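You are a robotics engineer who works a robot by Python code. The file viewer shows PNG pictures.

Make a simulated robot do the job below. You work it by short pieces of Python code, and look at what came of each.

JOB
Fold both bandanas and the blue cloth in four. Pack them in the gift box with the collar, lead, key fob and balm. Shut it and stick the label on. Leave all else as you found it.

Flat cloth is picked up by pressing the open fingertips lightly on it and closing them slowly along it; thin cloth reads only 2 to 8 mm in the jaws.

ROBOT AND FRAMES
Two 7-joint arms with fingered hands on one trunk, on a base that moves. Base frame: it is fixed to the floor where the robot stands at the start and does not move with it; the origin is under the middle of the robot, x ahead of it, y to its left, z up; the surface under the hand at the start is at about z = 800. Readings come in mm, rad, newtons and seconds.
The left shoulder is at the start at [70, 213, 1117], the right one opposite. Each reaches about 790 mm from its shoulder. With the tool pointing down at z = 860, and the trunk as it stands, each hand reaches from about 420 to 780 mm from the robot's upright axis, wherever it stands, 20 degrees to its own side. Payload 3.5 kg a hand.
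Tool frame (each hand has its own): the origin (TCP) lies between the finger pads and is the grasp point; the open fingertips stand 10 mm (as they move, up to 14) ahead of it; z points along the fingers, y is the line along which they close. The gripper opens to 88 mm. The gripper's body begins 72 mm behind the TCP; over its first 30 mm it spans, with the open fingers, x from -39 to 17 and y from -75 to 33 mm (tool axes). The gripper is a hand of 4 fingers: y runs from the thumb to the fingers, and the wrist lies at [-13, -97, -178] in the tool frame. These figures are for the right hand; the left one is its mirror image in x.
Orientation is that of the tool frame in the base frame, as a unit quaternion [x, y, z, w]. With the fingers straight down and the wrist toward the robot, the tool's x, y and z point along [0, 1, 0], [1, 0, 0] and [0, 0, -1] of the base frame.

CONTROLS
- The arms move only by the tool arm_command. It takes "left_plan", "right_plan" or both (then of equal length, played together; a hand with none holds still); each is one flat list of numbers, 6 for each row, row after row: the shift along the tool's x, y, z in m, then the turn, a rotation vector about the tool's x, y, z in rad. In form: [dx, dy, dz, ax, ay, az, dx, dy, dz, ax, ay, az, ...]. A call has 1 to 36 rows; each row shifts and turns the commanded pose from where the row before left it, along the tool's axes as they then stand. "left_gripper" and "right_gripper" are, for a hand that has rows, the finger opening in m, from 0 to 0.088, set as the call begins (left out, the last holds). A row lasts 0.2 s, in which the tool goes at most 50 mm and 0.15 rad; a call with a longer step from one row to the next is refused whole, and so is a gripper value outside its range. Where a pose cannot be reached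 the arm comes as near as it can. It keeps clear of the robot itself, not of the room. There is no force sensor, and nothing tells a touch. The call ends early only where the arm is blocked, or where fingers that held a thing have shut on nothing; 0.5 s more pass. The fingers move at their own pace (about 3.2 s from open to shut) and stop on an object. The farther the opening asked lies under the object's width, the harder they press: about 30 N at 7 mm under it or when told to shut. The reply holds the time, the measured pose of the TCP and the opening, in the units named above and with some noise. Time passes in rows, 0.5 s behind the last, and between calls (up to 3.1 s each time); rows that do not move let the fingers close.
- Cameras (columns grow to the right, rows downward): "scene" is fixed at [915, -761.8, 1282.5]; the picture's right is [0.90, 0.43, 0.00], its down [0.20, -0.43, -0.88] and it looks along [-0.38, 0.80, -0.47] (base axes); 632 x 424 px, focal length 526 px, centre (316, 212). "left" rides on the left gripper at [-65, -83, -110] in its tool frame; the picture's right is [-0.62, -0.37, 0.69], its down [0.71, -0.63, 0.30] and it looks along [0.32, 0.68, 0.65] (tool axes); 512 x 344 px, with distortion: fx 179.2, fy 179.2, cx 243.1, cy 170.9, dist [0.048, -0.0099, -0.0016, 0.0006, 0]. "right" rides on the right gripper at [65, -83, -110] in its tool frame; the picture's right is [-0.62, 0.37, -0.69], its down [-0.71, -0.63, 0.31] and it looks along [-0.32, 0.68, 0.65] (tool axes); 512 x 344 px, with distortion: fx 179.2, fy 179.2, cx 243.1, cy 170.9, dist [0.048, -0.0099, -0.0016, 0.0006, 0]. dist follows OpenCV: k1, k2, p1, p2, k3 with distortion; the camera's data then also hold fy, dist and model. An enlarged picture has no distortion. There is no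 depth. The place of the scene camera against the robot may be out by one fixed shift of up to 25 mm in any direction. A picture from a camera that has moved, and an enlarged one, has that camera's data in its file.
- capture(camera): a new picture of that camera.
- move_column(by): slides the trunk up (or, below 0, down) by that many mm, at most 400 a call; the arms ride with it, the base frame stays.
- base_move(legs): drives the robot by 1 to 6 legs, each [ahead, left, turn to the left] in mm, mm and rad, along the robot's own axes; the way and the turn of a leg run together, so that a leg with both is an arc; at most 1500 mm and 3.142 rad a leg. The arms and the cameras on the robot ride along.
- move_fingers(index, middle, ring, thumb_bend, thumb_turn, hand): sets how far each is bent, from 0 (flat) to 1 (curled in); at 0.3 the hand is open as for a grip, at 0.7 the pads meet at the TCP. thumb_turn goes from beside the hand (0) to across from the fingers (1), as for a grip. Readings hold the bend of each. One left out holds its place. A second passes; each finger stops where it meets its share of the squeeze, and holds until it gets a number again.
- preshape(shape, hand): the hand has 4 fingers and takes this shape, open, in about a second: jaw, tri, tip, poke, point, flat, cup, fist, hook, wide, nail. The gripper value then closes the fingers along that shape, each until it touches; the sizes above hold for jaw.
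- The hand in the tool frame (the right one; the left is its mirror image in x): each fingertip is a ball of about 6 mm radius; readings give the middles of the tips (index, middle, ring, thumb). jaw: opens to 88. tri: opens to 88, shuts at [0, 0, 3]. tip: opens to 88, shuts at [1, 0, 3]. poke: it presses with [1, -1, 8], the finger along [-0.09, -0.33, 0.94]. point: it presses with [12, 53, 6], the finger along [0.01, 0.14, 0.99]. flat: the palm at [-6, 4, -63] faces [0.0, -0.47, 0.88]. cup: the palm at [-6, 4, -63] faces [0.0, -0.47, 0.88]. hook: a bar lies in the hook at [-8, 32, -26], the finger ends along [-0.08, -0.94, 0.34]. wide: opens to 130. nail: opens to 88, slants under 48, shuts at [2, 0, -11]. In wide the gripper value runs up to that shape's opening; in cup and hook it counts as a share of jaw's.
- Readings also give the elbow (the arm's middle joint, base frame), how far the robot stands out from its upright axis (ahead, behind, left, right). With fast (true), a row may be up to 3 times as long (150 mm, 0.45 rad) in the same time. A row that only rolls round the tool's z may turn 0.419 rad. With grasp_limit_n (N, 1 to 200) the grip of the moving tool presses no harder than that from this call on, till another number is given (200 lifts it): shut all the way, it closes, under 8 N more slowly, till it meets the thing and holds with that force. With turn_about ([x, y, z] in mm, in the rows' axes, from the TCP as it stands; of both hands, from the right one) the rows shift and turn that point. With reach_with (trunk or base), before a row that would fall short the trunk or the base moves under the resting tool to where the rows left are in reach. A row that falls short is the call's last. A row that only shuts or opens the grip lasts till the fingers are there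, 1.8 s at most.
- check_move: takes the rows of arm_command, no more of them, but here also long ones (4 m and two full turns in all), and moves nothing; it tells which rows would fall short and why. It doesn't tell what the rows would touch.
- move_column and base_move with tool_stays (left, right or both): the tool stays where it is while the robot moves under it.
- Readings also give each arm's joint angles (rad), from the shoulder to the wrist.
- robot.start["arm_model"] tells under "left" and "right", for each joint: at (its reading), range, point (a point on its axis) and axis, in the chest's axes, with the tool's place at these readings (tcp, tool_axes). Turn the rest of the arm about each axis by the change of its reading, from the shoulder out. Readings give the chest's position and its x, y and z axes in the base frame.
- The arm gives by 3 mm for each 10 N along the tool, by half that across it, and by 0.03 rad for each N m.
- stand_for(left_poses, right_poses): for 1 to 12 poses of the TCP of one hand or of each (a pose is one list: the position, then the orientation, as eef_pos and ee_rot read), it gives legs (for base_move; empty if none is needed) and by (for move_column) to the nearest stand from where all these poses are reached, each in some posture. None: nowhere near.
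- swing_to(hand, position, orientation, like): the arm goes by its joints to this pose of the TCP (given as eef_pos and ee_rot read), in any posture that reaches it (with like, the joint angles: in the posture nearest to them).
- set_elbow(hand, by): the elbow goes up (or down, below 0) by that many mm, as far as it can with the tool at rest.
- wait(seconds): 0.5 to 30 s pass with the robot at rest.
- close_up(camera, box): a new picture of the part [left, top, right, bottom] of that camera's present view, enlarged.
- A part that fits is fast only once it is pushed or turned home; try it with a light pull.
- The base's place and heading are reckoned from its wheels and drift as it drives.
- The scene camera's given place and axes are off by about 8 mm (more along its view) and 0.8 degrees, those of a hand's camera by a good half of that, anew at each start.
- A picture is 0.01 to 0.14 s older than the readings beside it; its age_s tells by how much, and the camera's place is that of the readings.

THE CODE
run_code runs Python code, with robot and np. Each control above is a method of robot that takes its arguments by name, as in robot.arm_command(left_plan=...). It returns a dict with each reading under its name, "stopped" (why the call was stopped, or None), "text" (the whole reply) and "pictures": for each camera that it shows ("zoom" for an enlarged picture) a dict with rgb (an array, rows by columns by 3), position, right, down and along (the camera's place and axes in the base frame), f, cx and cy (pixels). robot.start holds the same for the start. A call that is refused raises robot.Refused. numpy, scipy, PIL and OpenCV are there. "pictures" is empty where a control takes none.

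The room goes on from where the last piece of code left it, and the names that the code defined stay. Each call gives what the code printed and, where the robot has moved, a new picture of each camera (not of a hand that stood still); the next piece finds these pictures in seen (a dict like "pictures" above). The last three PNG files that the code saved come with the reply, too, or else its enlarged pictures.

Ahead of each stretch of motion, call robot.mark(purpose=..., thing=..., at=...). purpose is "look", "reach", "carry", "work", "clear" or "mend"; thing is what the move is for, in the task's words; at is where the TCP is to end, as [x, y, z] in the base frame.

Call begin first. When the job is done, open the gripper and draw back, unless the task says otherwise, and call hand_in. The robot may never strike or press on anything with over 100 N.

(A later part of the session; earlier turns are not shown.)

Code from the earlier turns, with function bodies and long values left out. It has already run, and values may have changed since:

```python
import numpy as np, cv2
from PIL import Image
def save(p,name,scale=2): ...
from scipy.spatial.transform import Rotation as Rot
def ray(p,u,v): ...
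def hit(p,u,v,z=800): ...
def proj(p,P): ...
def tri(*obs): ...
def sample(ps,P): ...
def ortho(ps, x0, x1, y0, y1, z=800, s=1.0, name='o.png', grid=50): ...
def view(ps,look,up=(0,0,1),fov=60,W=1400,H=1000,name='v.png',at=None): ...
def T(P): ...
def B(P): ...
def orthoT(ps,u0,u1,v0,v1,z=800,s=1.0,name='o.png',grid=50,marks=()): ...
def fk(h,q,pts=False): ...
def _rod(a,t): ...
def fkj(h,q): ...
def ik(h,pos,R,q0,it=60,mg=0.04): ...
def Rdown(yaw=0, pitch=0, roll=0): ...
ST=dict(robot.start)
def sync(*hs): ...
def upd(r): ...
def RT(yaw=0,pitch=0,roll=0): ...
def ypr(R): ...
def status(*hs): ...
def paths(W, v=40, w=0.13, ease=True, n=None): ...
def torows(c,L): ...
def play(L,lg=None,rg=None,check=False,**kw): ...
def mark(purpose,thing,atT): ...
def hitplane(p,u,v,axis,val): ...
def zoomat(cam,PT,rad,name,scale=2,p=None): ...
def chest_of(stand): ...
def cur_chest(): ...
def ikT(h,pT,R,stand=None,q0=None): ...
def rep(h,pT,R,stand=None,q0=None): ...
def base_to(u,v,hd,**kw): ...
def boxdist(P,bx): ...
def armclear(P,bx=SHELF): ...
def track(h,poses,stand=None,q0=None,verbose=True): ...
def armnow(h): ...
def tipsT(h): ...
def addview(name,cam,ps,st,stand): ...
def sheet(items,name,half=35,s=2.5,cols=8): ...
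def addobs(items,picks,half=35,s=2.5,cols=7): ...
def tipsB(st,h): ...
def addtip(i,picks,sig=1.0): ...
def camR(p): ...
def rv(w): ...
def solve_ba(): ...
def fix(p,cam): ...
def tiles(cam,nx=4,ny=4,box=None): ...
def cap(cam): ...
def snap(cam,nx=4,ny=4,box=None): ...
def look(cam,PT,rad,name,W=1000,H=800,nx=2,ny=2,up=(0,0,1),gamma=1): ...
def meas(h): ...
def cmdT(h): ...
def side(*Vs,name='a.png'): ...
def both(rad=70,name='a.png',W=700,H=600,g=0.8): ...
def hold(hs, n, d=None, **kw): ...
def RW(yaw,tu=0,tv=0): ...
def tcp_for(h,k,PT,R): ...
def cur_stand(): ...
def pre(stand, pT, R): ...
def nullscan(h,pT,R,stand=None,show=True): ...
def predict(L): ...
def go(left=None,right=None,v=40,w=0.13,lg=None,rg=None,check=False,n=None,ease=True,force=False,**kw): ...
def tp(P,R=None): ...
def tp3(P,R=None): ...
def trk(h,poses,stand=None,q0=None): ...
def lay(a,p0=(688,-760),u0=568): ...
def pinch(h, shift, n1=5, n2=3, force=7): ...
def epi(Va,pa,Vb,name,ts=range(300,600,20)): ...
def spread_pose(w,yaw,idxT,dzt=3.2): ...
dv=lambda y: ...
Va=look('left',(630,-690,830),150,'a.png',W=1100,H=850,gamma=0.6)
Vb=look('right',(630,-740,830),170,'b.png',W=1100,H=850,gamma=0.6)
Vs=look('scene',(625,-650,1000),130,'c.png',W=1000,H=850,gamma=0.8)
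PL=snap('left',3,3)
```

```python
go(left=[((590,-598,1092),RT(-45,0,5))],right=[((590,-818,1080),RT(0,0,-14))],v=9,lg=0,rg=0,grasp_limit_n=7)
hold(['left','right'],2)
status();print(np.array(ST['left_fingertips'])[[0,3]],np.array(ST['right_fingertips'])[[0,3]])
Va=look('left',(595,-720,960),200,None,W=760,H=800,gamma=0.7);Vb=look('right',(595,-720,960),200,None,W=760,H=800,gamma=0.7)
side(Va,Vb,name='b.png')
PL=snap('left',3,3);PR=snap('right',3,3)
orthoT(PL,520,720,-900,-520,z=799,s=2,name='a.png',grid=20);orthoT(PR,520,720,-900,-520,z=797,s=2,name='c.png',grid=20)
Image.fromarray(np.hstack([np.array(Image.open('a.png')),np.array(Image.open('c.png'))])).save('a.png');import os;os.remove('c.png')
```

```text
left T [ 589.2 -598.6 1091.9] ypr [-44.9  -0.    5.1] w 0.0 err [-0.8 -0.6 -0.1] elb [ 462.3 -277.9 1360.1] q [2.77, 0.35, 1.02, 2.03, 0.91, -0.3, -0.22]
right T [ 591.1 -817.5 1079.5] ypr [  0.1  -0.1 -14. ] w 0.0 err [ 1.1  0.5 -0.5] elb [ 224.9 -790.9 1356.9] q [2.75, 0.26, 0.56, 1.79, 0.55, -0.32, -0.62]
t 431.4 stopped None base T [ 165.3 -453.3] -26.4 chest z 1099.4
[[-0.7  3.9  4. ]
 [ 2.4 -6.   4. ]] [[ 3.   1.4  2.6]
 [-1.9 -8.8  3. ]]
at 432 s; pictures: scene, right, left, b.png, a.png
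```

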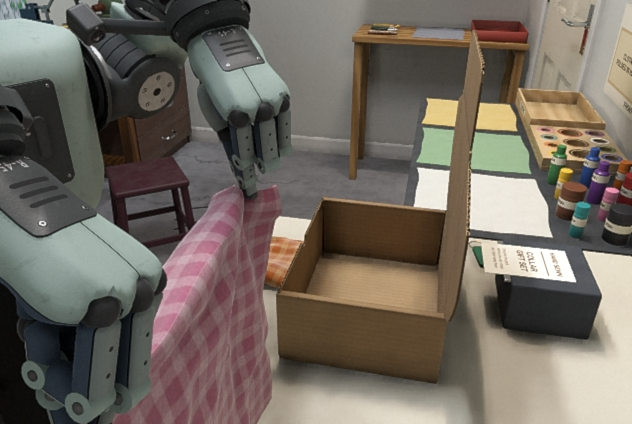

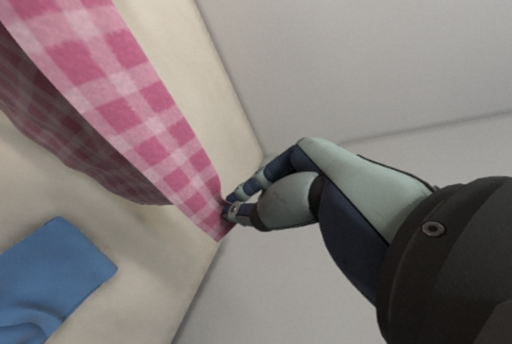

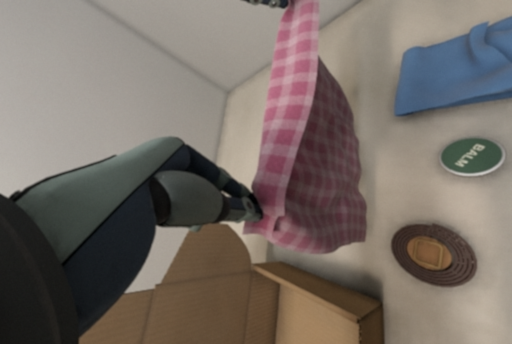

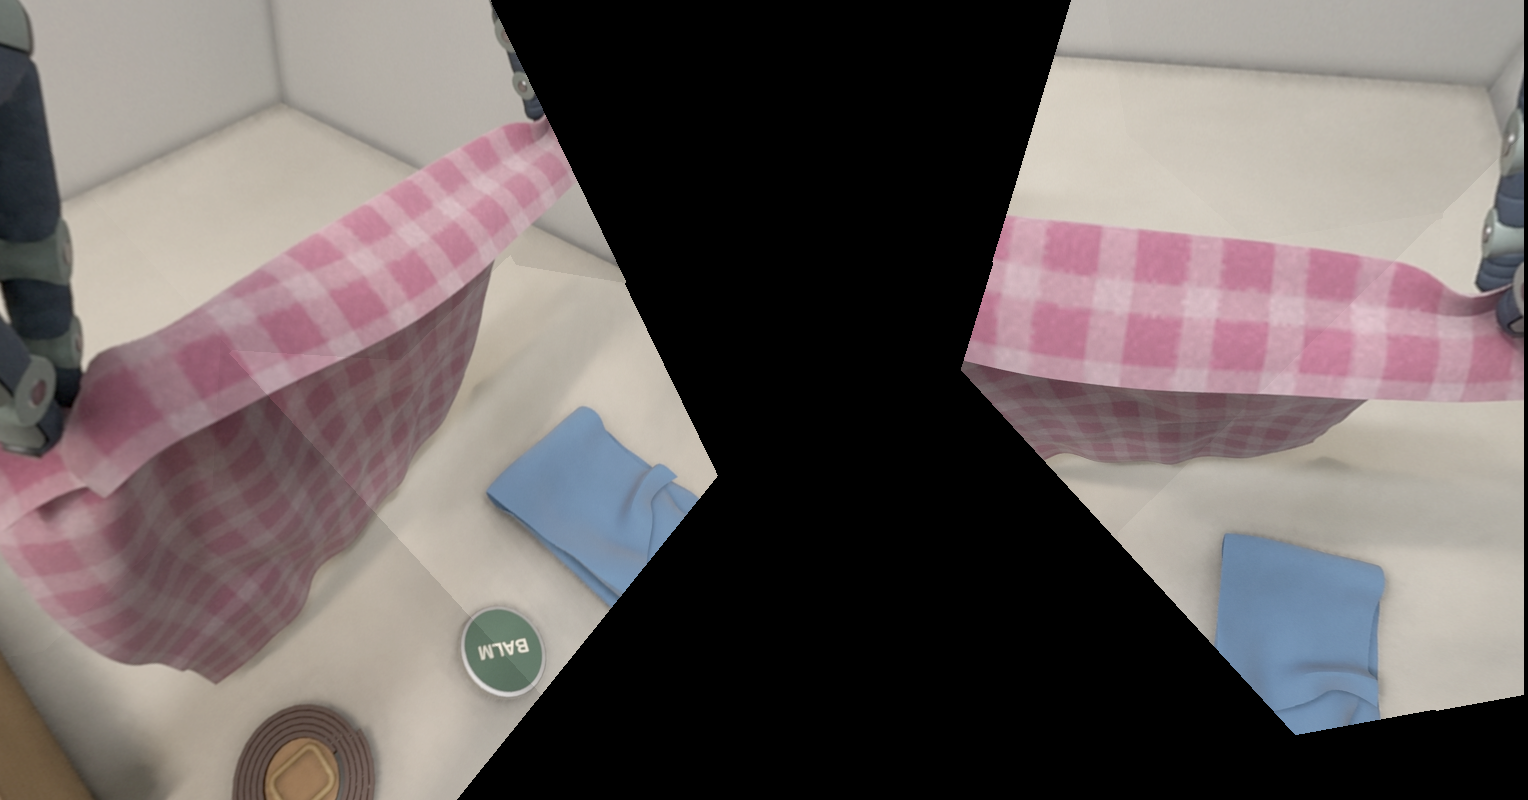

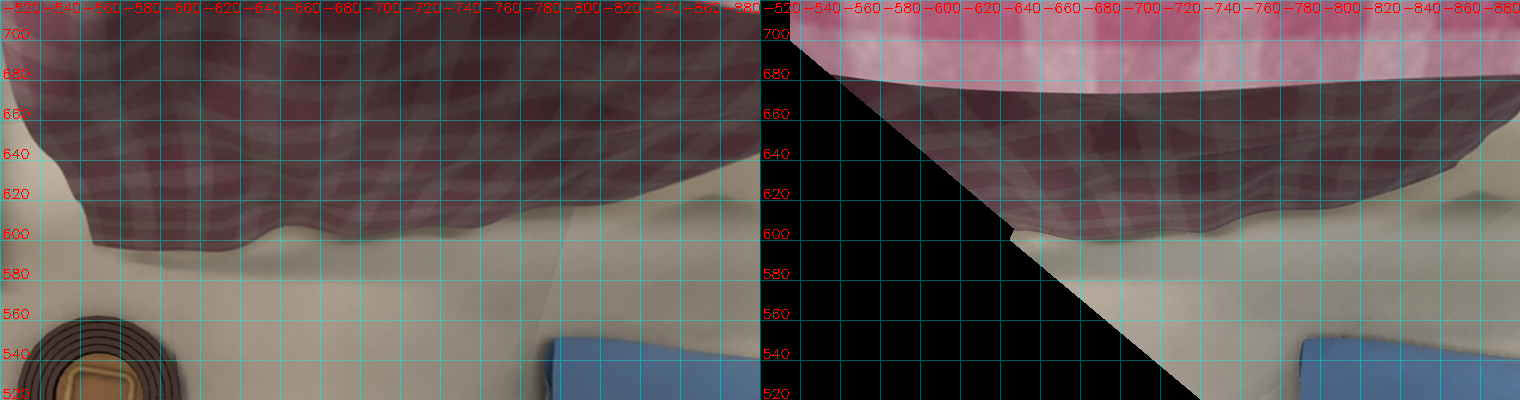

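```python
Rl=RT(-45,0,7);Rr=RT(0,0,-14)
mark('work','pink bandana, first fold',(680,-598,985))
go(left=[((584,-598,1078),Rl),((612,-598,1050),Rl),((680,-598,985),Rl)],right=[((579,-817,1061),Rr),((609,-817,1033),Rr),((680,-817,968),Rr)],v=14,lg=0,rg=0,grasp_limit_n=7)
status()
PL=snap('left',3,3);PR=snap('right',3,3)
orthoT(PL,520,760,-900,-520,z=799,s=2,name='a.png',grid=20);orthoT(PR,520,760,-900,-520,z=797,s=2,name='c.png',grid=20)
Image.fromarray(np.hstack([np.array(Image.open('a.png')),np.array(Image.open('c.png'))])).save('a.png');os.remove('c.png')
```

```text
left T [ 679.5 -598.   985. ] ypr [-44.9   0.    6.9] w 0.0 err [-0.5  0.   0. ] elb [ 527.3 -307.6 1312.1] q [2.48, 0.34, 0.8, 1.94, 0.75, -0.01, -0.4]
right T [ 680.5 -816.5  967.6] ypr [  0.2  -0.1 -13.7] w 0.0 err [ 0.5  0.5 -0.4] elb [ 331.5 -787.9 1291. ] q [2.36, 0.09, 0.53, 1.51, 0.45, -0.17, -0.61]
t 435.1 stopped None base T [ 165.3 -453.3] -26.4 chest z 1099.1
at 435 s; pictures: scene, right, left, a.png
```

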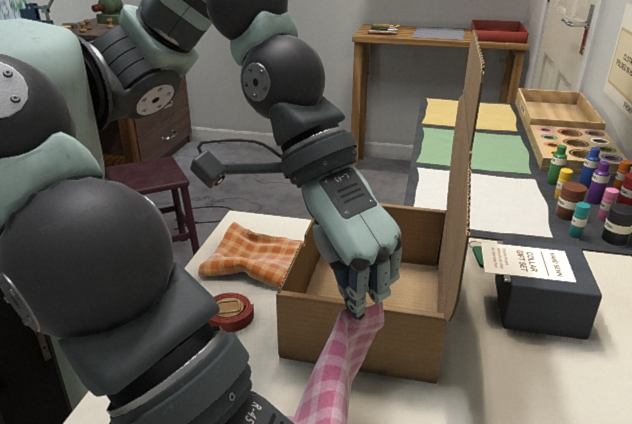

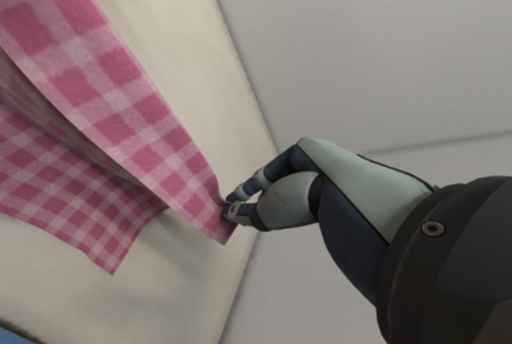

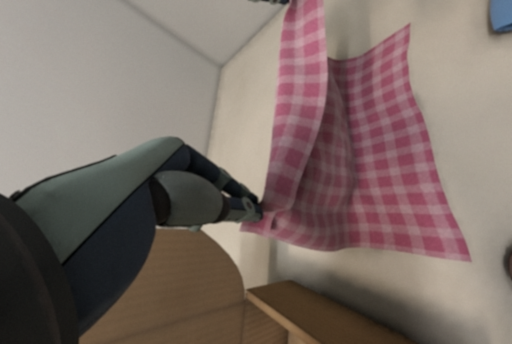

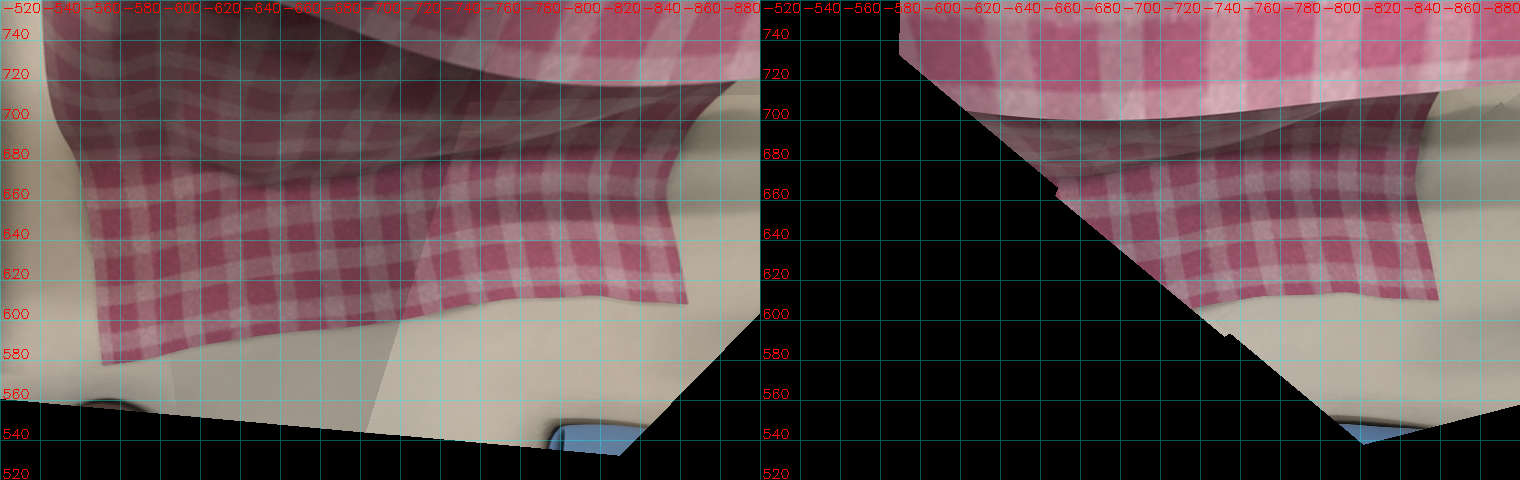

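```python
ql=trk('left',[((731,-605,906),RT(-48,0,9)),((669.5,-611.6,878),RT(-50,0,6)),((634,-615,841),RT(-52,0,3)),((620,-617,808),RT(-52,0,2))])
for yw,ro in ((-5,-16),(-10,-16),(-15,-14),(-10,-20),(0,-22)):
    qr=trk('right',[((753,-823.6,877),RT(0,0,-14)),((706.5,-828.6,858),RT(yw/2,0,ro)),((679.6,-831.4,831),RT(yw,0,ro)),((669,-832.6,805),RT(yw,0,ro))]);print()
```

```text
l [ 731 -605  906] [-48.   0.   9.] OK q 2.24 0.30 0.69 1.75 0.60 0.10 -0.60 elb [ 569. -335. 1259.] j5 [ 625. -518. 1145.] {'shelf': 371, 'wing': 80, 'lid': 117} cam [ 615. -598. 1004.]
   l [ 670. -612.  878.] [-50.  -0.   6.] OK q 2.22 0.30 0.73 1.94 0.59 0.24 -0.49 elb [ 570. -339. 1255.] j5 [ 584. -518. 1122.] {'shelf': 362, 'wing': 87, 'lid': 122} cam [ 558. -597.  981.]
   l [ 634 -615  841] [-52.  -0.   3.] OK q 2.14 0.29 0.73 2.01 0.54 0.36 -0.47 elb [ 581. -346. 1235.] j5 [ 570. -514. 1088.] {'shelf': 355, 'wing': 138, 'lid': 162} cam [ 527. -593.  947.]
   l [ 620 -617  808] [-52.  -0.   2.] OK q 2.05 0.26 0.71 2.01 0.50 0.45 -0.47 elb [ 589. -359. 1212.] j5 [ 564. -516. 1056.] {'shelf': 355, 'wing': 164, 'lid': 174} cam [ 515. -594.  916.]
   r [ 753. -824.  877.] [  0.  -0. -14.] OK q 1.97 -0.06 0.47 1.04 0.38 -0.22 -0.66 elb [ 401. -770. 1191.] j5 [ 604. -772. 1098.] {'shelf': 92, 'wing': 240, 'lid': 332} cam [ 670. -734.  968.]
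   r [ 706. -829.  858.] [ -2.  -0. -16.] OK q 2.06 0.00 0.47 1.34 0.42 -0.01 -0.60 elb [ 385. -785. 1215.] j5 [ 568. -769. 1088.] {'shelf': 91, 'wing': 241, 'lid': 333} cam [ 628. -732.  946.]
   r [ 680. -831.  831.] [ -5.  -0. -16.] OK q 2.05 0.03 0.46 1.46 0.43 0.11 -0.54 elb [ 383. -793. 1212.] j5 [ 550. -770. 1066.] {'shelf': 79, 'wing': 256, 'lid': 345} cam [ 605. -732.  919.]
   r [ 669. -833.  805.] [ -5.  -0. -16.] OK q 2.00 0.04 0.44 1.48 0.41 0.18 -0.54 elb [ 386. -798. 1199.] j5 [ 543. -773. 1042.] {'shelf': 67, 'wing': 269, 'lid': 354} cam [ 594. -733.  893.]

   r [ 753. -824.  877.] [  0.  -0. -14.] OK q 1.97 -0.06 0.47 1.04 0.38 -0.22 -0.66 elb [ 401. -770. 1191.] j5 [ 604. -772. 1098.] {'shelf': 92, 'wing': 240, 'lid': 332} cam [ 670. -734.  968.]
   r [ 706. -829.  858.] [ -5.  -0. -16.] OK q 2.06 -0.01 0.48 1.33 0.46 -0.01 -0.56 elb [ 387. -781. 1214.] j5 [ 571. -763. 1088.] {'shelf': 93, 'wing': 241, 'lid': 332} cam [ 632. -729.  946.]
   r [ 680. -831.  831.] [-10.  -0. -16.] OK q 2.04 0.00 0.48 1.43 0.51 0.11 -0.45 elb [ 387. -786. 1210.] j5 [ 556. -758. 1066.] {'shelf': 85, 'wing': 253, 'lid': 340} cam [ 614. -726.  919.]
   r [ 669. -833.  805.] [-10.  -0. -16.] OK q 1.99 0.01 0.46 1.46 0.49 0.17 -0.45 elb [ 390. -790. 1197.] j5 [ 549. -761. 1042.] {'shelf': 74, 'wing': 263, 'lid': 346} cam [ 603. -727.  893.]

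   r [ 753. -824.  877.] [  0.  -0. -14.] OK q 1.97 -0.06 0.47 1.04 0.38 -0.22 -0.66 elb [ 401. -770. 1191.] j5 [ 604. -772. 1098.] {'shelf': 92, 'wing': 240, 'lid': 332} cam [ 670. -734.  968.]
   r [ 706. -829.  858.] [ -8.  -0. -14.] OK q 2.05 -0.00 0.49 1.31 0.47 -0.02 -0.52 elb [ 387. -783. 1212.] j5 [ 572. -765. 1089.] {'shelf': 92, 'wing': 241, 'lid': 332} cam [ 636. -729.  949.]
   r [ 680. -831.  831.] [-15.  -0. -14.] OK q 2.03 0.00 0.50 1.41 0.56 0.09 -0.38 elb [ 389. -785. 1207.] j5 [ 560. -754. 1066.] {'shelf': 86, 'wing': 254, 'lid': 341} cam [ 623. -723.  922.]
   r [ 669. -833.  805.] [-15.  -0. -14.] OK q 1.98 0.01 0.49 1.44 0.54 0.15 -0.36 elb [ 391. -790. 1194.] j5 [ 553. -758. 1043.] {'shelf': 74, 'wing': 261, 'lid': 343} cam [ 612. -724.  896.]

   r [ 753. -824.  877.] [  0.  -0. -14.] OK q 1.97 -0.06 0.47 1.04 0.38 -0.22 -0.66 elb [ 401. -770. 1191.] j5 [ 604. -772. 1098.] {'shelf': 92, 'wing': 240, 'lid': 332} cam [ 670. -734.  968.]
   r [ 706. -829.  858.] [ -5.  -0. -20.] OK q 2.06 -0.06 0.46 1.33 0.50 0.02 -0.55 elb [ 392. -768. 1214.] j5 [ 573. -748. 1085.] {'shelf': 94, 'wing': 240, 'lid': 328} cam [ 632. -723.  939.]
   r [ 680. -831.  831.] [-10.  -0. -20.] OK q 2.04 -0.05 0.47 1.42 0.56 0.12 -0.44 elb [ 393. -772. 1209.] j5 [ 559. -742. 1062.] {'shelf': 96, 'wing': 245, 'lid': 329} cam [ 615. -720.  912.]
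   r [ 669. -833.  805.] [-10.  -0. -20.] OK q 1.99 -0.04 0.45 1.45 0.55 0.19 -0.43 elb [ 397. -776. 1196.] j5 [ 553. -745. 1039.] {'shelf': 86, 'wing': 254, 'lid': 334} cam [ 604. -721.  886.]

   r [ 753. -824.  877.] [  0.  -0. -14.] OK q 1.97 -0.06 0.47 1.04 0.38 -0.22 -0.66 elb [ 401. -770. 1191.] j5 [ 604. -772. 1098.] {'shelf': 92, 'wing': 240, 'lid': 332} cam [ 670. -734.  968.]
   r [ 706. -829.  858.] [  0.  -0. -22.] OK q 2.07 -0.05 0.44 1.36 0.44 0.05 -0.63 elb [ 390. -770. 1217.] j5 [ 568. -753. 1083.] {'shelf': 94, 'wing': 240, 'lid': 331} cam [ 624. -727.  936.]
   r [ 680. -831.  831.] [  0.  -0. -22.] OK q 2.06 -0.01 0.42 1.48 0.42 0.17 -0.61 elb [ 387. -781. 1215.] j5 [ 548. -759. 1061.] {'shelf': 88, 'wing': 248, 'lid': 334} cam [ 597. -730.  909.]
   r [ 669. -833.  805.] [  0.  -0. -22.] OK q 2.01 -0.01 0.41 1.51 0.40 0.23 -0.60 elb [ 390. -785. 1202.] j5 [ 541. -762. 1038.] {'shelf': 77, 'wing': 263, 'lid': 348} cam [ 586. -731.  883.]
at 435 s; pictures: none, as the robot has not moved
```

```python
RlL=RT(-52,0,4);RrL=RT(-6,0,-16)
mark('work','pink bandana, first fold',(620,-617,808))
go(left=[((718,-602,940),RT(-47,0,9)),((733,-605,906),RT(-48,0,9)),((705,-608,896),RT(-49,0,8)),((669.5,-611.6,878),RT(-50,0,6)),((634,-615,841),RlL)],
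   right=[((735,-820,912),RT(0,0,-14)),((755,-823.6,879),RT(0,0,-14)),((734,-826,872),RT(-2,0,-15)),((706.5,-828.6,858),RT(-4,0,-16)),((680,-831.4,831),RrL)],v=13,lg=0,rg=0,grasp_limit_n=7)
status()
VL5,VR5=both(110,'b.png',W=760,H=640,g=0.8)
PL=snap('left',3,3);PR=snap('right',3,3)
orthoT(PL,520,800,-900,-520,z=799,s=2,name='a.png',grid=20);orthoT(PR,520,800,-900,-520,z=797,s=2,name='c.png',grid=20)
Image.fromarray(np.hstack([np.array(Image.open('a.png')),np.array(Image.open('c.png'))])).save('a.png');os.remove('c.png')
```

```text
left T [ 633.1 -615.3  841.4] ypr [-52.   -0.1   3.7] w 0.0 err [-0.9 -0.3  0.4] elb [ 576.9 -350.9 1238.9] q [2.15, 0.28, 0.73, 2.03, 0.56, 0.38, -0.44]
right T [ 680.7 -830.3  830.3] ypr [ -5.7  -0.2 -15.9] w 0.0 err [ 0.7  1.1 -0.7] elb [ 381.7 -792.2 1211.9] q [2.05, 0.02, 0.48, 1.45, 0.46, 0.11, -0.53]
t 439.7 stopped None base T [ 165.3 -453.3] -26.4 chest z 1098.3
at 440 s; pictures: scene, right, left, b.png, a.png
```

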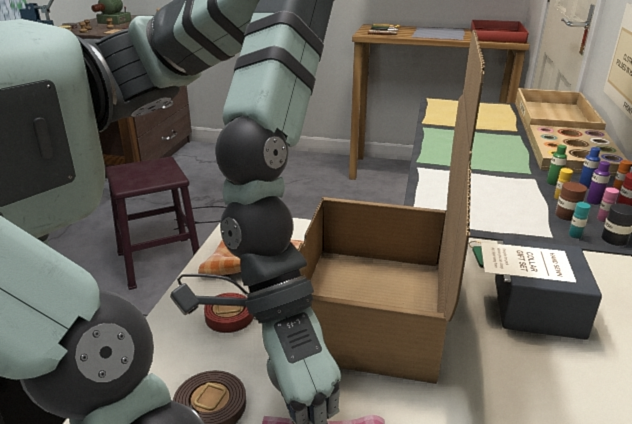

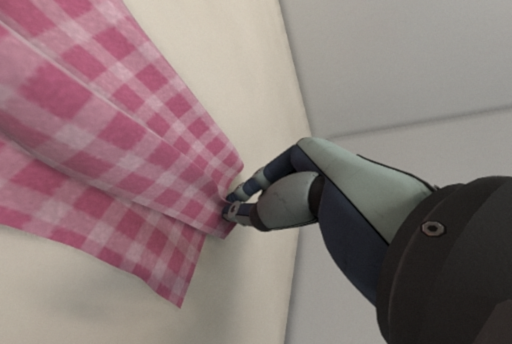

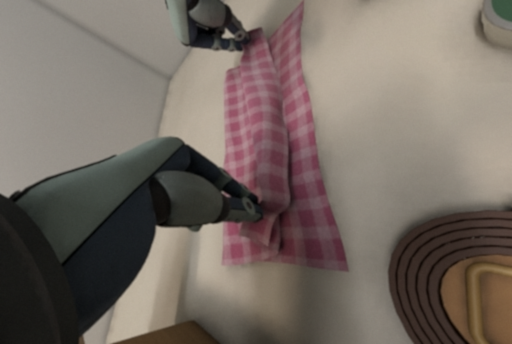

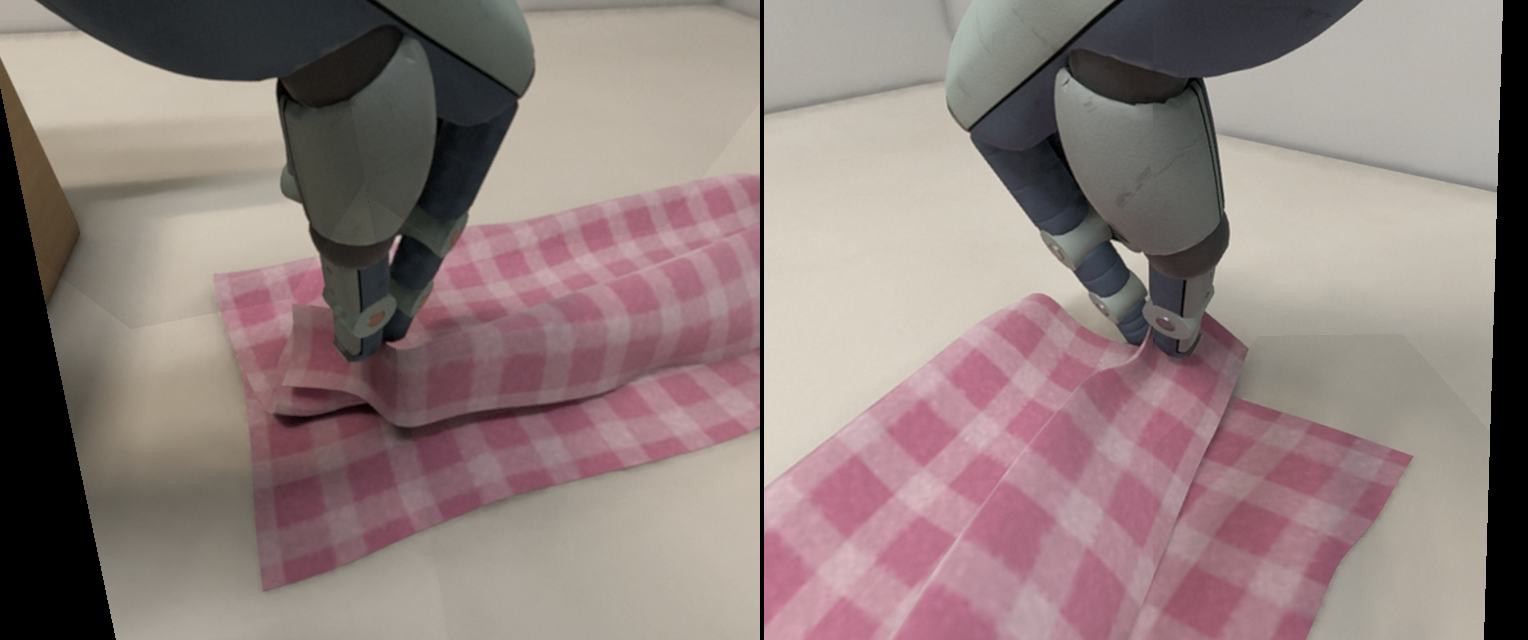

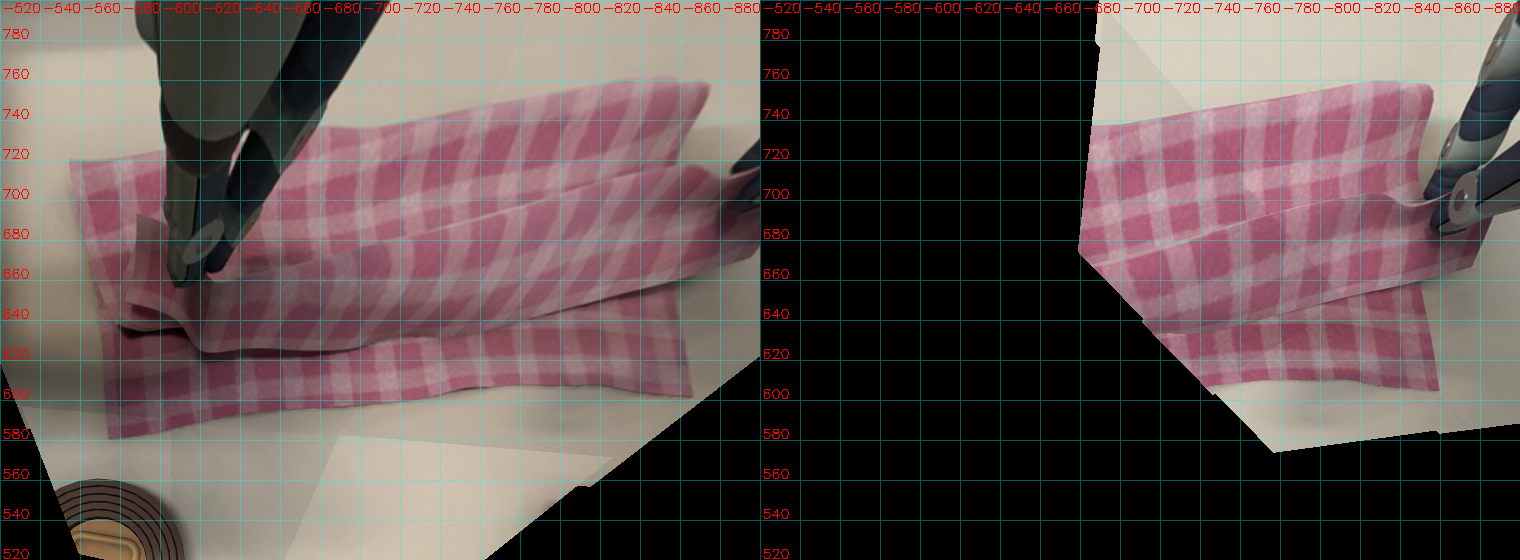

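```python
def tiltv(R,deg):  # turn about the table's v axis; deg>0: wrist goes to +u
    return Rot.from_rotvec(np.radians(deg)*B([0,1,0])).as_matrix()@R
RlT=tiltv(RT(-52,0,4),16);RrT=tiltv(RT(-6,0,-16),16)
print(ypr(RlT),ypr(RrT),T(RrT@np.array([-13,-97,-178.])))
go(left=[((613,-618,839),RlT)],right=[((664,-834,832),RrT)],v=6,w=0.07,check=True)
trk('right',[((664,-834,832),RrT),((666,-833,806),RrT)]);trk('left',[((613,-618,839),RlT),((616,-618,809),RlT)])
```

```text
[-53.1  -9.8  -8.7] [ -6.2 -15.9 -17.7] [-40.9  46.5 193.5]
left {'shelf': 352, 'wing': 149, 'lid': 169} ik miss 0
right {'shelf': 83, 'wing': 251, 'lid': 330} ik miss 0
5 rows: every row is in reach
   r [ 664 -834  832] [ -6. -16. -18.] OK q 2.02 -0.07 0.44 1.24 0.57 -0.29 -0.62 elb [ 397. -768. 1201.] j5 [ 584. -757. 1078.] {'shelf': 84, 'wing': 253, 'lid': 331} cam [ 618. -733.  936.]
   r [ 666 -833  806] [ -6. -16. -18.] OK q 1.95 -0.08 0.43 1.19 0.55 -0.26 -0.62 elb [ 404. -767. 1182.] j5 [ 587. -757. 1054.] {'shelf': 89, 'wing': 251, 'lid': 330} cam [ 620. -732.  910.]
   l [ 613 -618  839] [-53. -10.  -9.] OK q 2.11 0.35 0.76 1.92 0.49 0.06 -0.48 elb [ 588. -331. 1224.] j5 [ 596. -511. 1092.] {'shelf': 352, 'wing': 147, 'lid': 167} cam [ 538. -597.  970.]
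   l [ 616 -618  809] [-53. -10.  -9.] OK q 2.03 0.34 0.73 1.88 0.45 0.11 -0.51 elb [ 596. -339. 1204.] j5 [ 602. -512. 1063.] {'shelf': 363, 'wing': 144, 'lid': 161} cam [ 541. -597.  940.]
at 440 s; pictures: scene
```

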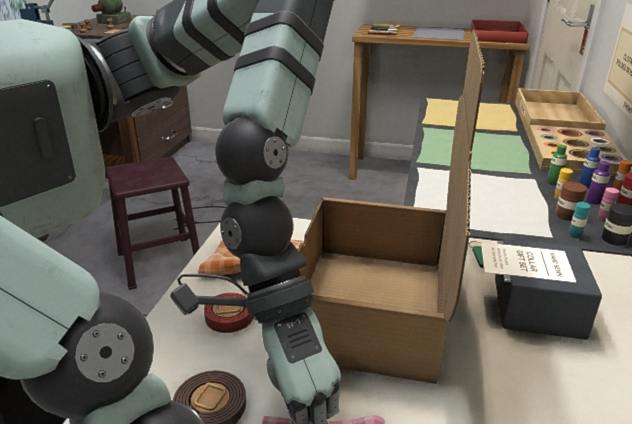

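```python
go(left=[((613,-618,839),RlT)],right=[((664,-834,832),RrT)],v=6,w=0.07,lg=0,rg=0,grasp_limit_n=7)
status()
VL5,VR5=both(110,'b.png',W=760,H=640,g=0.8)
def ortho2(u0,u1,v0,v1,s=2,zl=799,zr=797,name='a.png',grid=20):
    global PL,PR
    PL=snap('left',3,3);PR=snap('right',3,3)
    orthoT(PL,u0,u1,v0,v1,z=zl,s=s,name='_l.png',grid=grid);orthoT(PR,u0,u1,v0,v1,z=zr,s=s,name='_r.png',grid=grid)
    A=np.hstack([np.array(Image.open('_l.png')),np.array(Image.open('_r.png'))]);os.remove('_l.png');os.remove('_r.png');Image.fromarray(A).save(name)
ortho2(520,800,-900,-520)
```

```text
left T [ 612.2 -618.9  838.8] ypr [-53.   -9.7  -8.6] w 0.0 err [-0.8 -0.9 -0.2] elb [ 586.1 -333.3 1226.9] q [2.11, 0.35, 0.76, 1.94, 0.49, 0.08, -0.46]
right T [ 665.3 -833.2  831.9] ypr [ -6.  -15.8 -17.7] w 0.0 err [ 1.3  0.8 -0.1] elb [ 396.6 -766.8 1202.1] q [2.02, -0.08, 0.44, 1.24, 0.57, -0.29, -0.62]
t 441.3 stopped None base T [ 165.3 -453.3] -26.4 chest z 1098.3
at 442 s; pictures: scene, right, left, b.png, a.png
```

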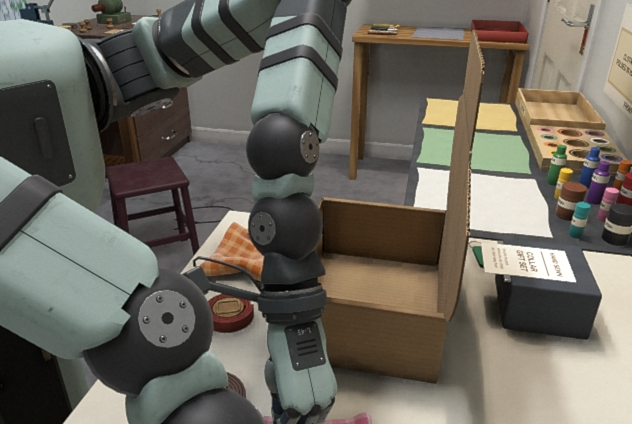

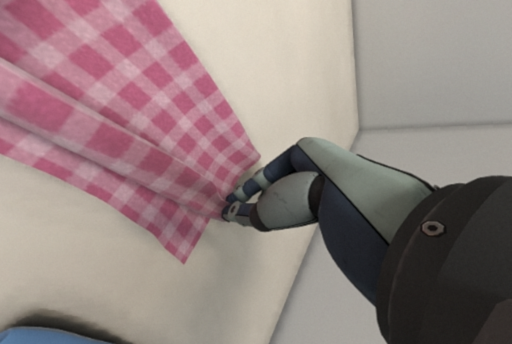

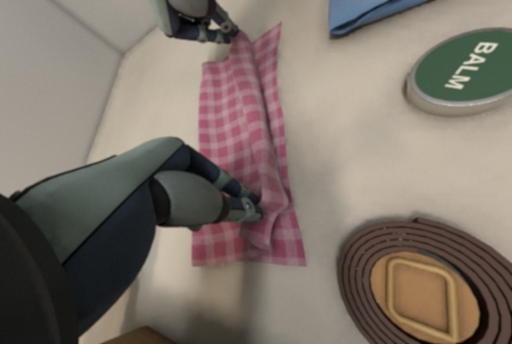

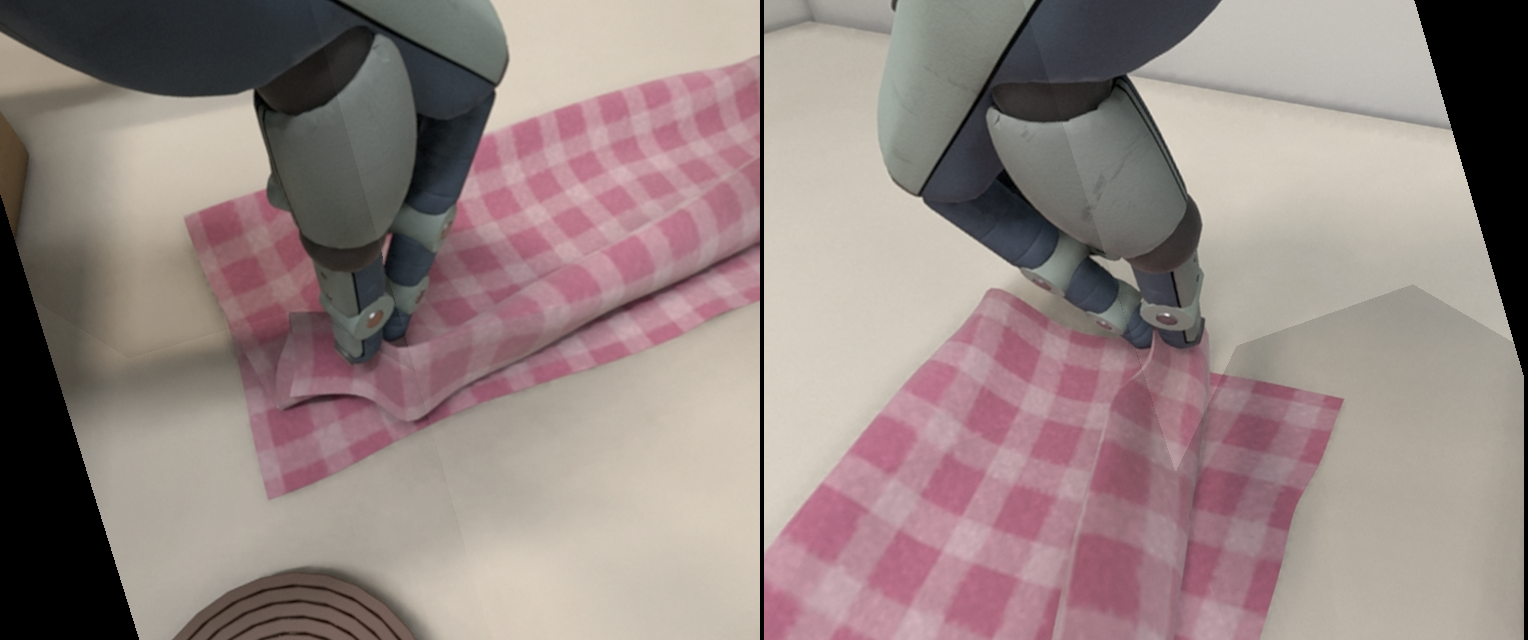

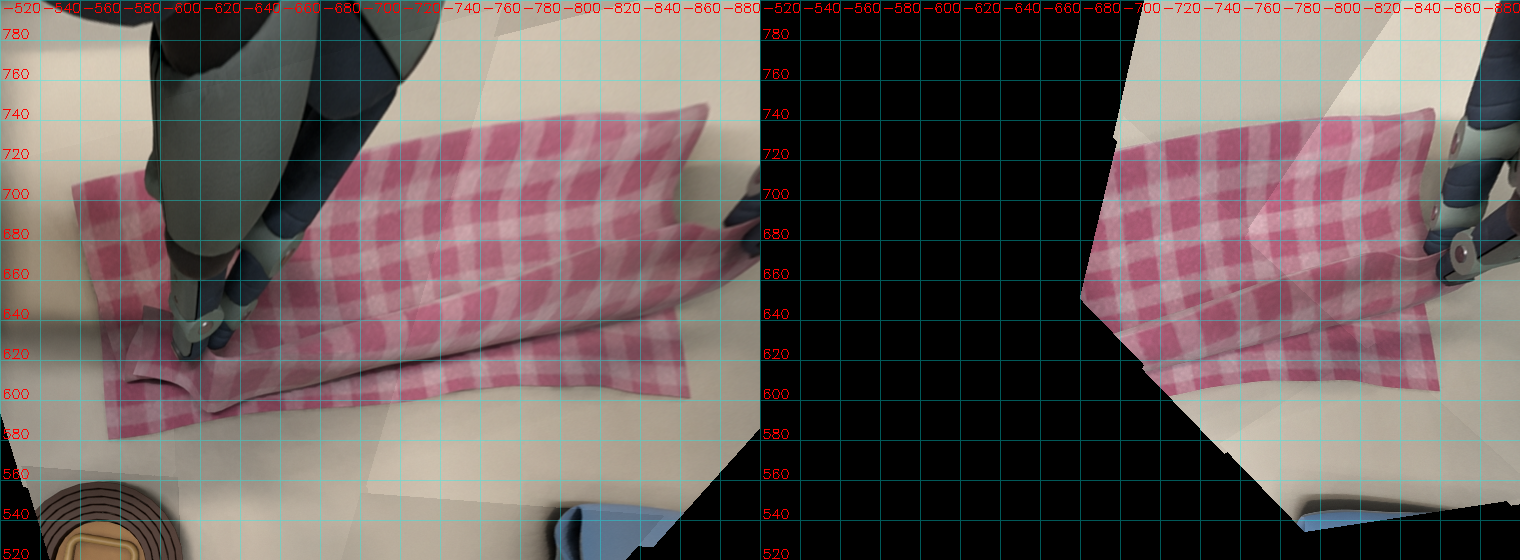

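```python
mark('mend','pink bandana, first fold',(668,-626,876))
go(left=[((650,-618,868),tiltv(RT(-50,0,5),10)),((700,-614,897),tiltv(RT(-49,0,8),3)),((738,-614,903),RT(-48,0,9)),((705,-620,895),tiltv(RT(-49,0,8),3)),((672,-626,878),tiltv(RT(-50,0,5),10))],
   right=[((692,-829,855),RrT),((730,-822,874),RrT),((759,-817,876),tiltv(RT(-6,0,-16),10)),((728,-818,872),tiltv(RT(-6,0,-16),12)),((699,-819,860),RrT)],v=14,lg=0,rg=0,grasp_limit_n=7)
status()
VL5,VR5=both(110,'b.png',W=760,H=640,g=0.8)
ortho2(520,800,-900,-520)
```

```text
left T [ 670.9 -626.3  877.9] ypr [-50.6  -6.8  -2.8] w 0.0 err [-1.1 -0.3 -0.1] elb [ 574.8 -336.9 1247. ] q [2.18, 0.32, 0.75, 1.8, 0.54, -0.0, -0.51]
right T [ 699.9 -817.7  860.4] ypr [ -6.3 -15.8 -17.8] w 0.0 err [0.9 1.3 0.4] elb [ 407.8 -740.7 1192.9] q [1.99, -0.18, 0.42, 1.02, 0.6, -0.45, -0.64]
t 445.7 stopped None base T [ 165.3 -453.3] -26.4 chest z 1099.8
at 446 s; pictures: scene, right, left, b.png, a.png
```

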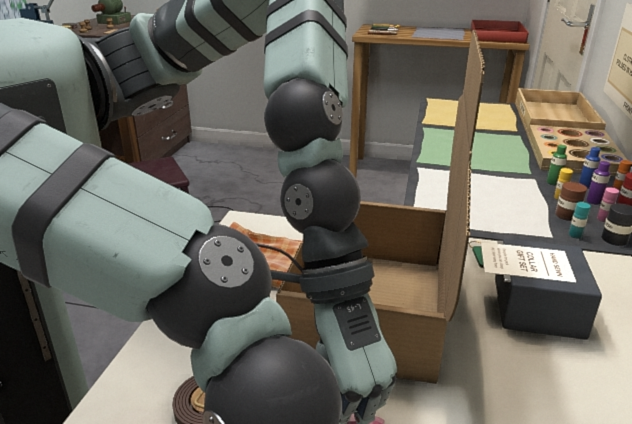

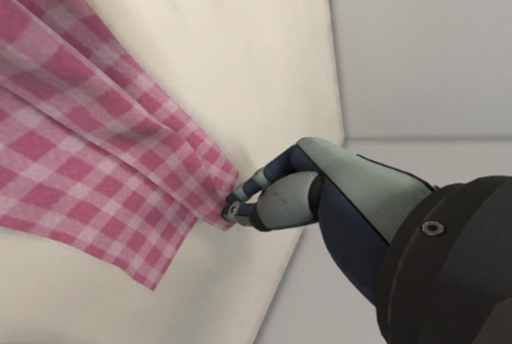

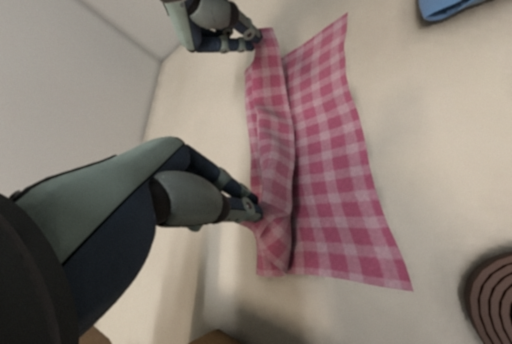

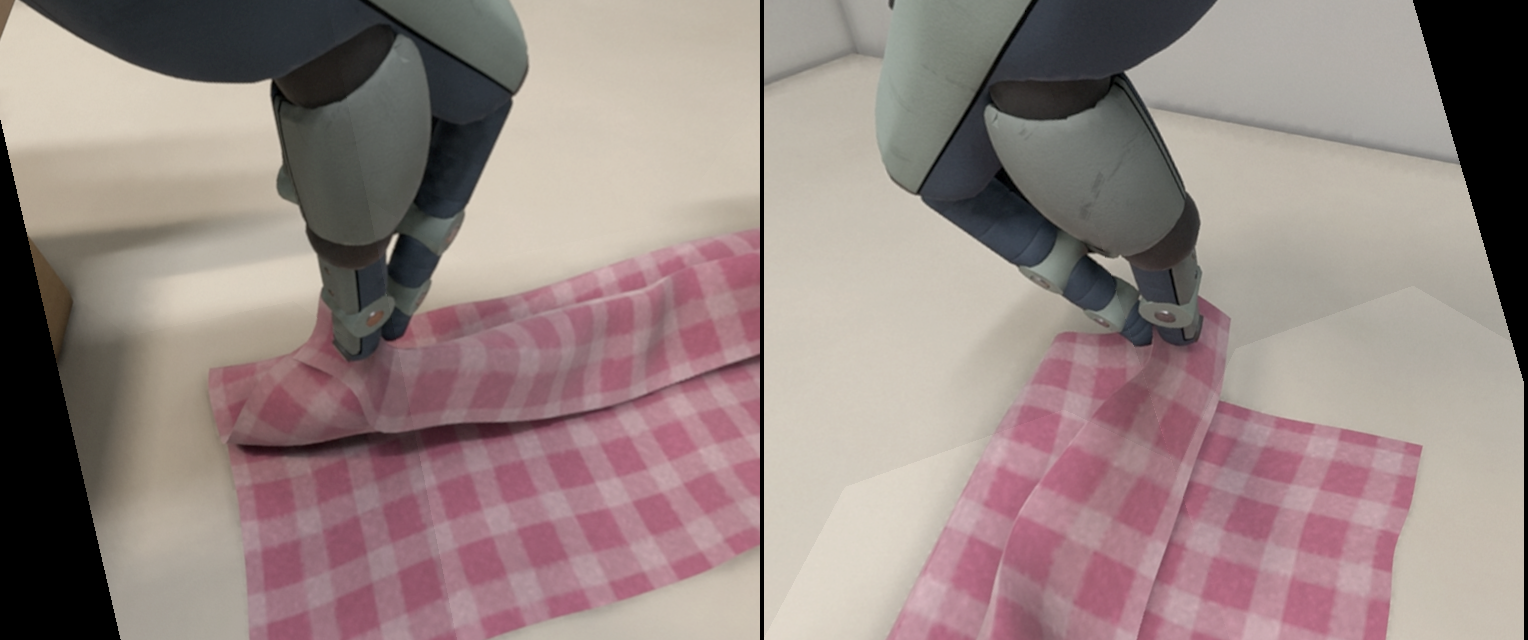

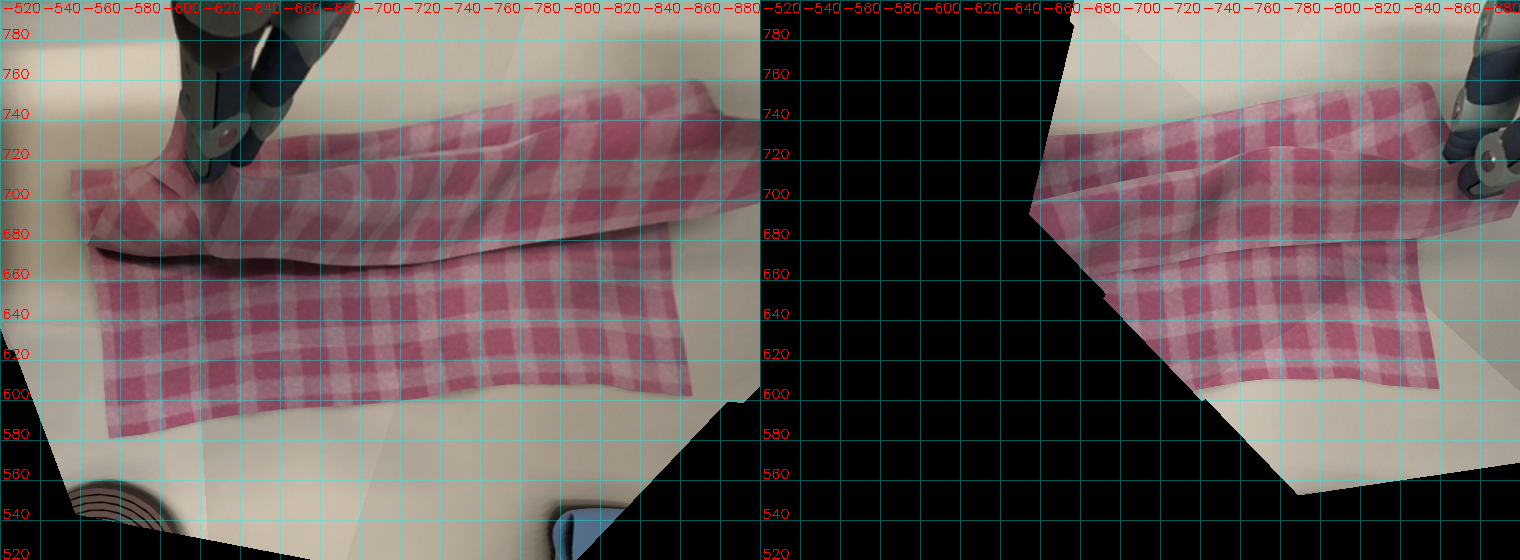

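```python
Va=look('left',(675,-750,820),75,None,W=760,H=700,gamma=0.8);Vb=look('right',(675,-750,820),85,None,W=760,H=700,gamma=0.8,up=B([1,0,0]))
side(Va,Vb,name='b.png')
print(T(np.array(Va['position'])),T(np.array(Vb['position'])))
```

```text
[ 584.3 -611.9  994.8] [ 653.8 -717.5  966.3]
at 446 s; pictures: b.png
```

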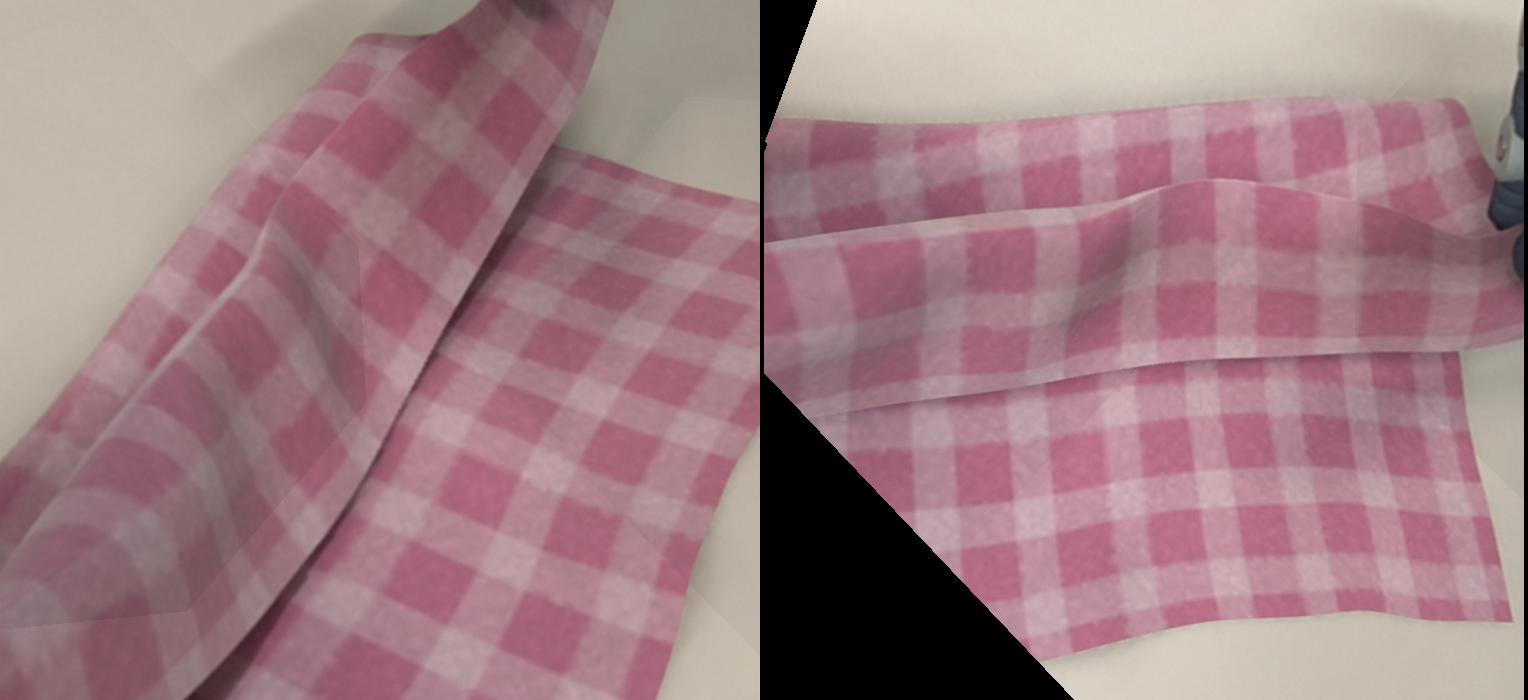

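```python
for pa,pb in (((572,118),(1445,350)),((512,205),(1340,353)),((462,288),(1237,358)),((415,370),(1140,368)),((365,472),(1050,383)),((305,560),(950,396))):
    X,res=tri((Va,*pa),(Vb,pb[0]-764,pb[1]));print(T(X),res)
print('ridge')
for pa,pb in (((262,245),(1140,198)),((290,180),(1230,179)),((365,100),(1330,196))):
    X,res=tri((Va,*pa),(Vb,pb[0]-764,pb[1]));print(T(X),res)
print('bottom')
for pa,pb in (((545,470),(1215,485)),((510,560),(1128,497)),((630,600),(1232,577)),((455,655),(1033,515))):
    X,res=tri((Va,*pa),(Vb,pb[0]-764,pb[1]));print(T(X),res)
```

```text
[ 672.8 -818.1  834.4] [3.0, 3.0]
[ 673.6 -796.4  824.9] [1.8, 1.8]
[ 672.2 -773.1  819.7] [2.0, 2.0]
[ 669.7 -750.9  816.6] [2.0, 2.0]
[ 667.4 -731.   807. ] [1.2, 1.2]
[ 664.4 -708.1  807.6] [0.5, 0.5]
ridge
[ 701.6 -745.8  838.2] [1.8, 1.8]
[ 707.9 -764.7  838.5] [1.1, 1.1]
[ 700.5 -780.6  851.5] [1.4, 1.4]
bottom
[ 644.9 -779.7  772.2] [3.5, 3.5]
[ 641.  -754.9  768.8] [2.6, 2.6]
[ 615.7 -791.8  733. ] [10.9, 10.9]
[ 637.6 -727.   772.5] [3.4, 3.4]
at 446 s; pictures: none, as the robot has not moved
```

```python
RlT=tiltv(RT(-52,0,4),12)
mark('work','pink bandana, first fold',(628,-616,830))
go(left=[((672,-614,882),tiltv(RT(-50,0,5),10)),((645,-615,864),RlT),((627,-616,849),RlT),((627,-616,832),RlT)],
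   right=[((703,-831,866),RrT),((684,-832,853),RrT),((670,-833,842),RrT),((670,-833,826),RrT)],v=8,lg=0,rg=0,grasp_limit_n=7)
status()
VL5,VR5=both(110,'b.png',W=760,H=640,g=0.8)
ortho2(520,800,-900,-520)
```

```text
left T [ 626.5 -616.3  831.8] ypr [-52.4  -7.4  -5.7] w 0.0 err [-0.5 -0.3 -0.2] elb [ 587.8 -334.7 1224.1] q [2.1, 0.34, 0.74, 1.93, 0.49, 0.15, -0.5]
right T [ 671.  -831.5  826.1] ypr [ -6.4 -15.8 -17.8] w 0.0 err [1.  1.5 0.1] elb [ 399.7 -767.6 1193.1] q [1.98, -0.08, 0.47, 1.19, 0.61, -0.28, -0.64]
t 448.6 stopped None base T [ 165.3 -453.3] -26.4 chest z 1099.7
at 449 s; pictures: scene, right, left, b.png, a.png
```

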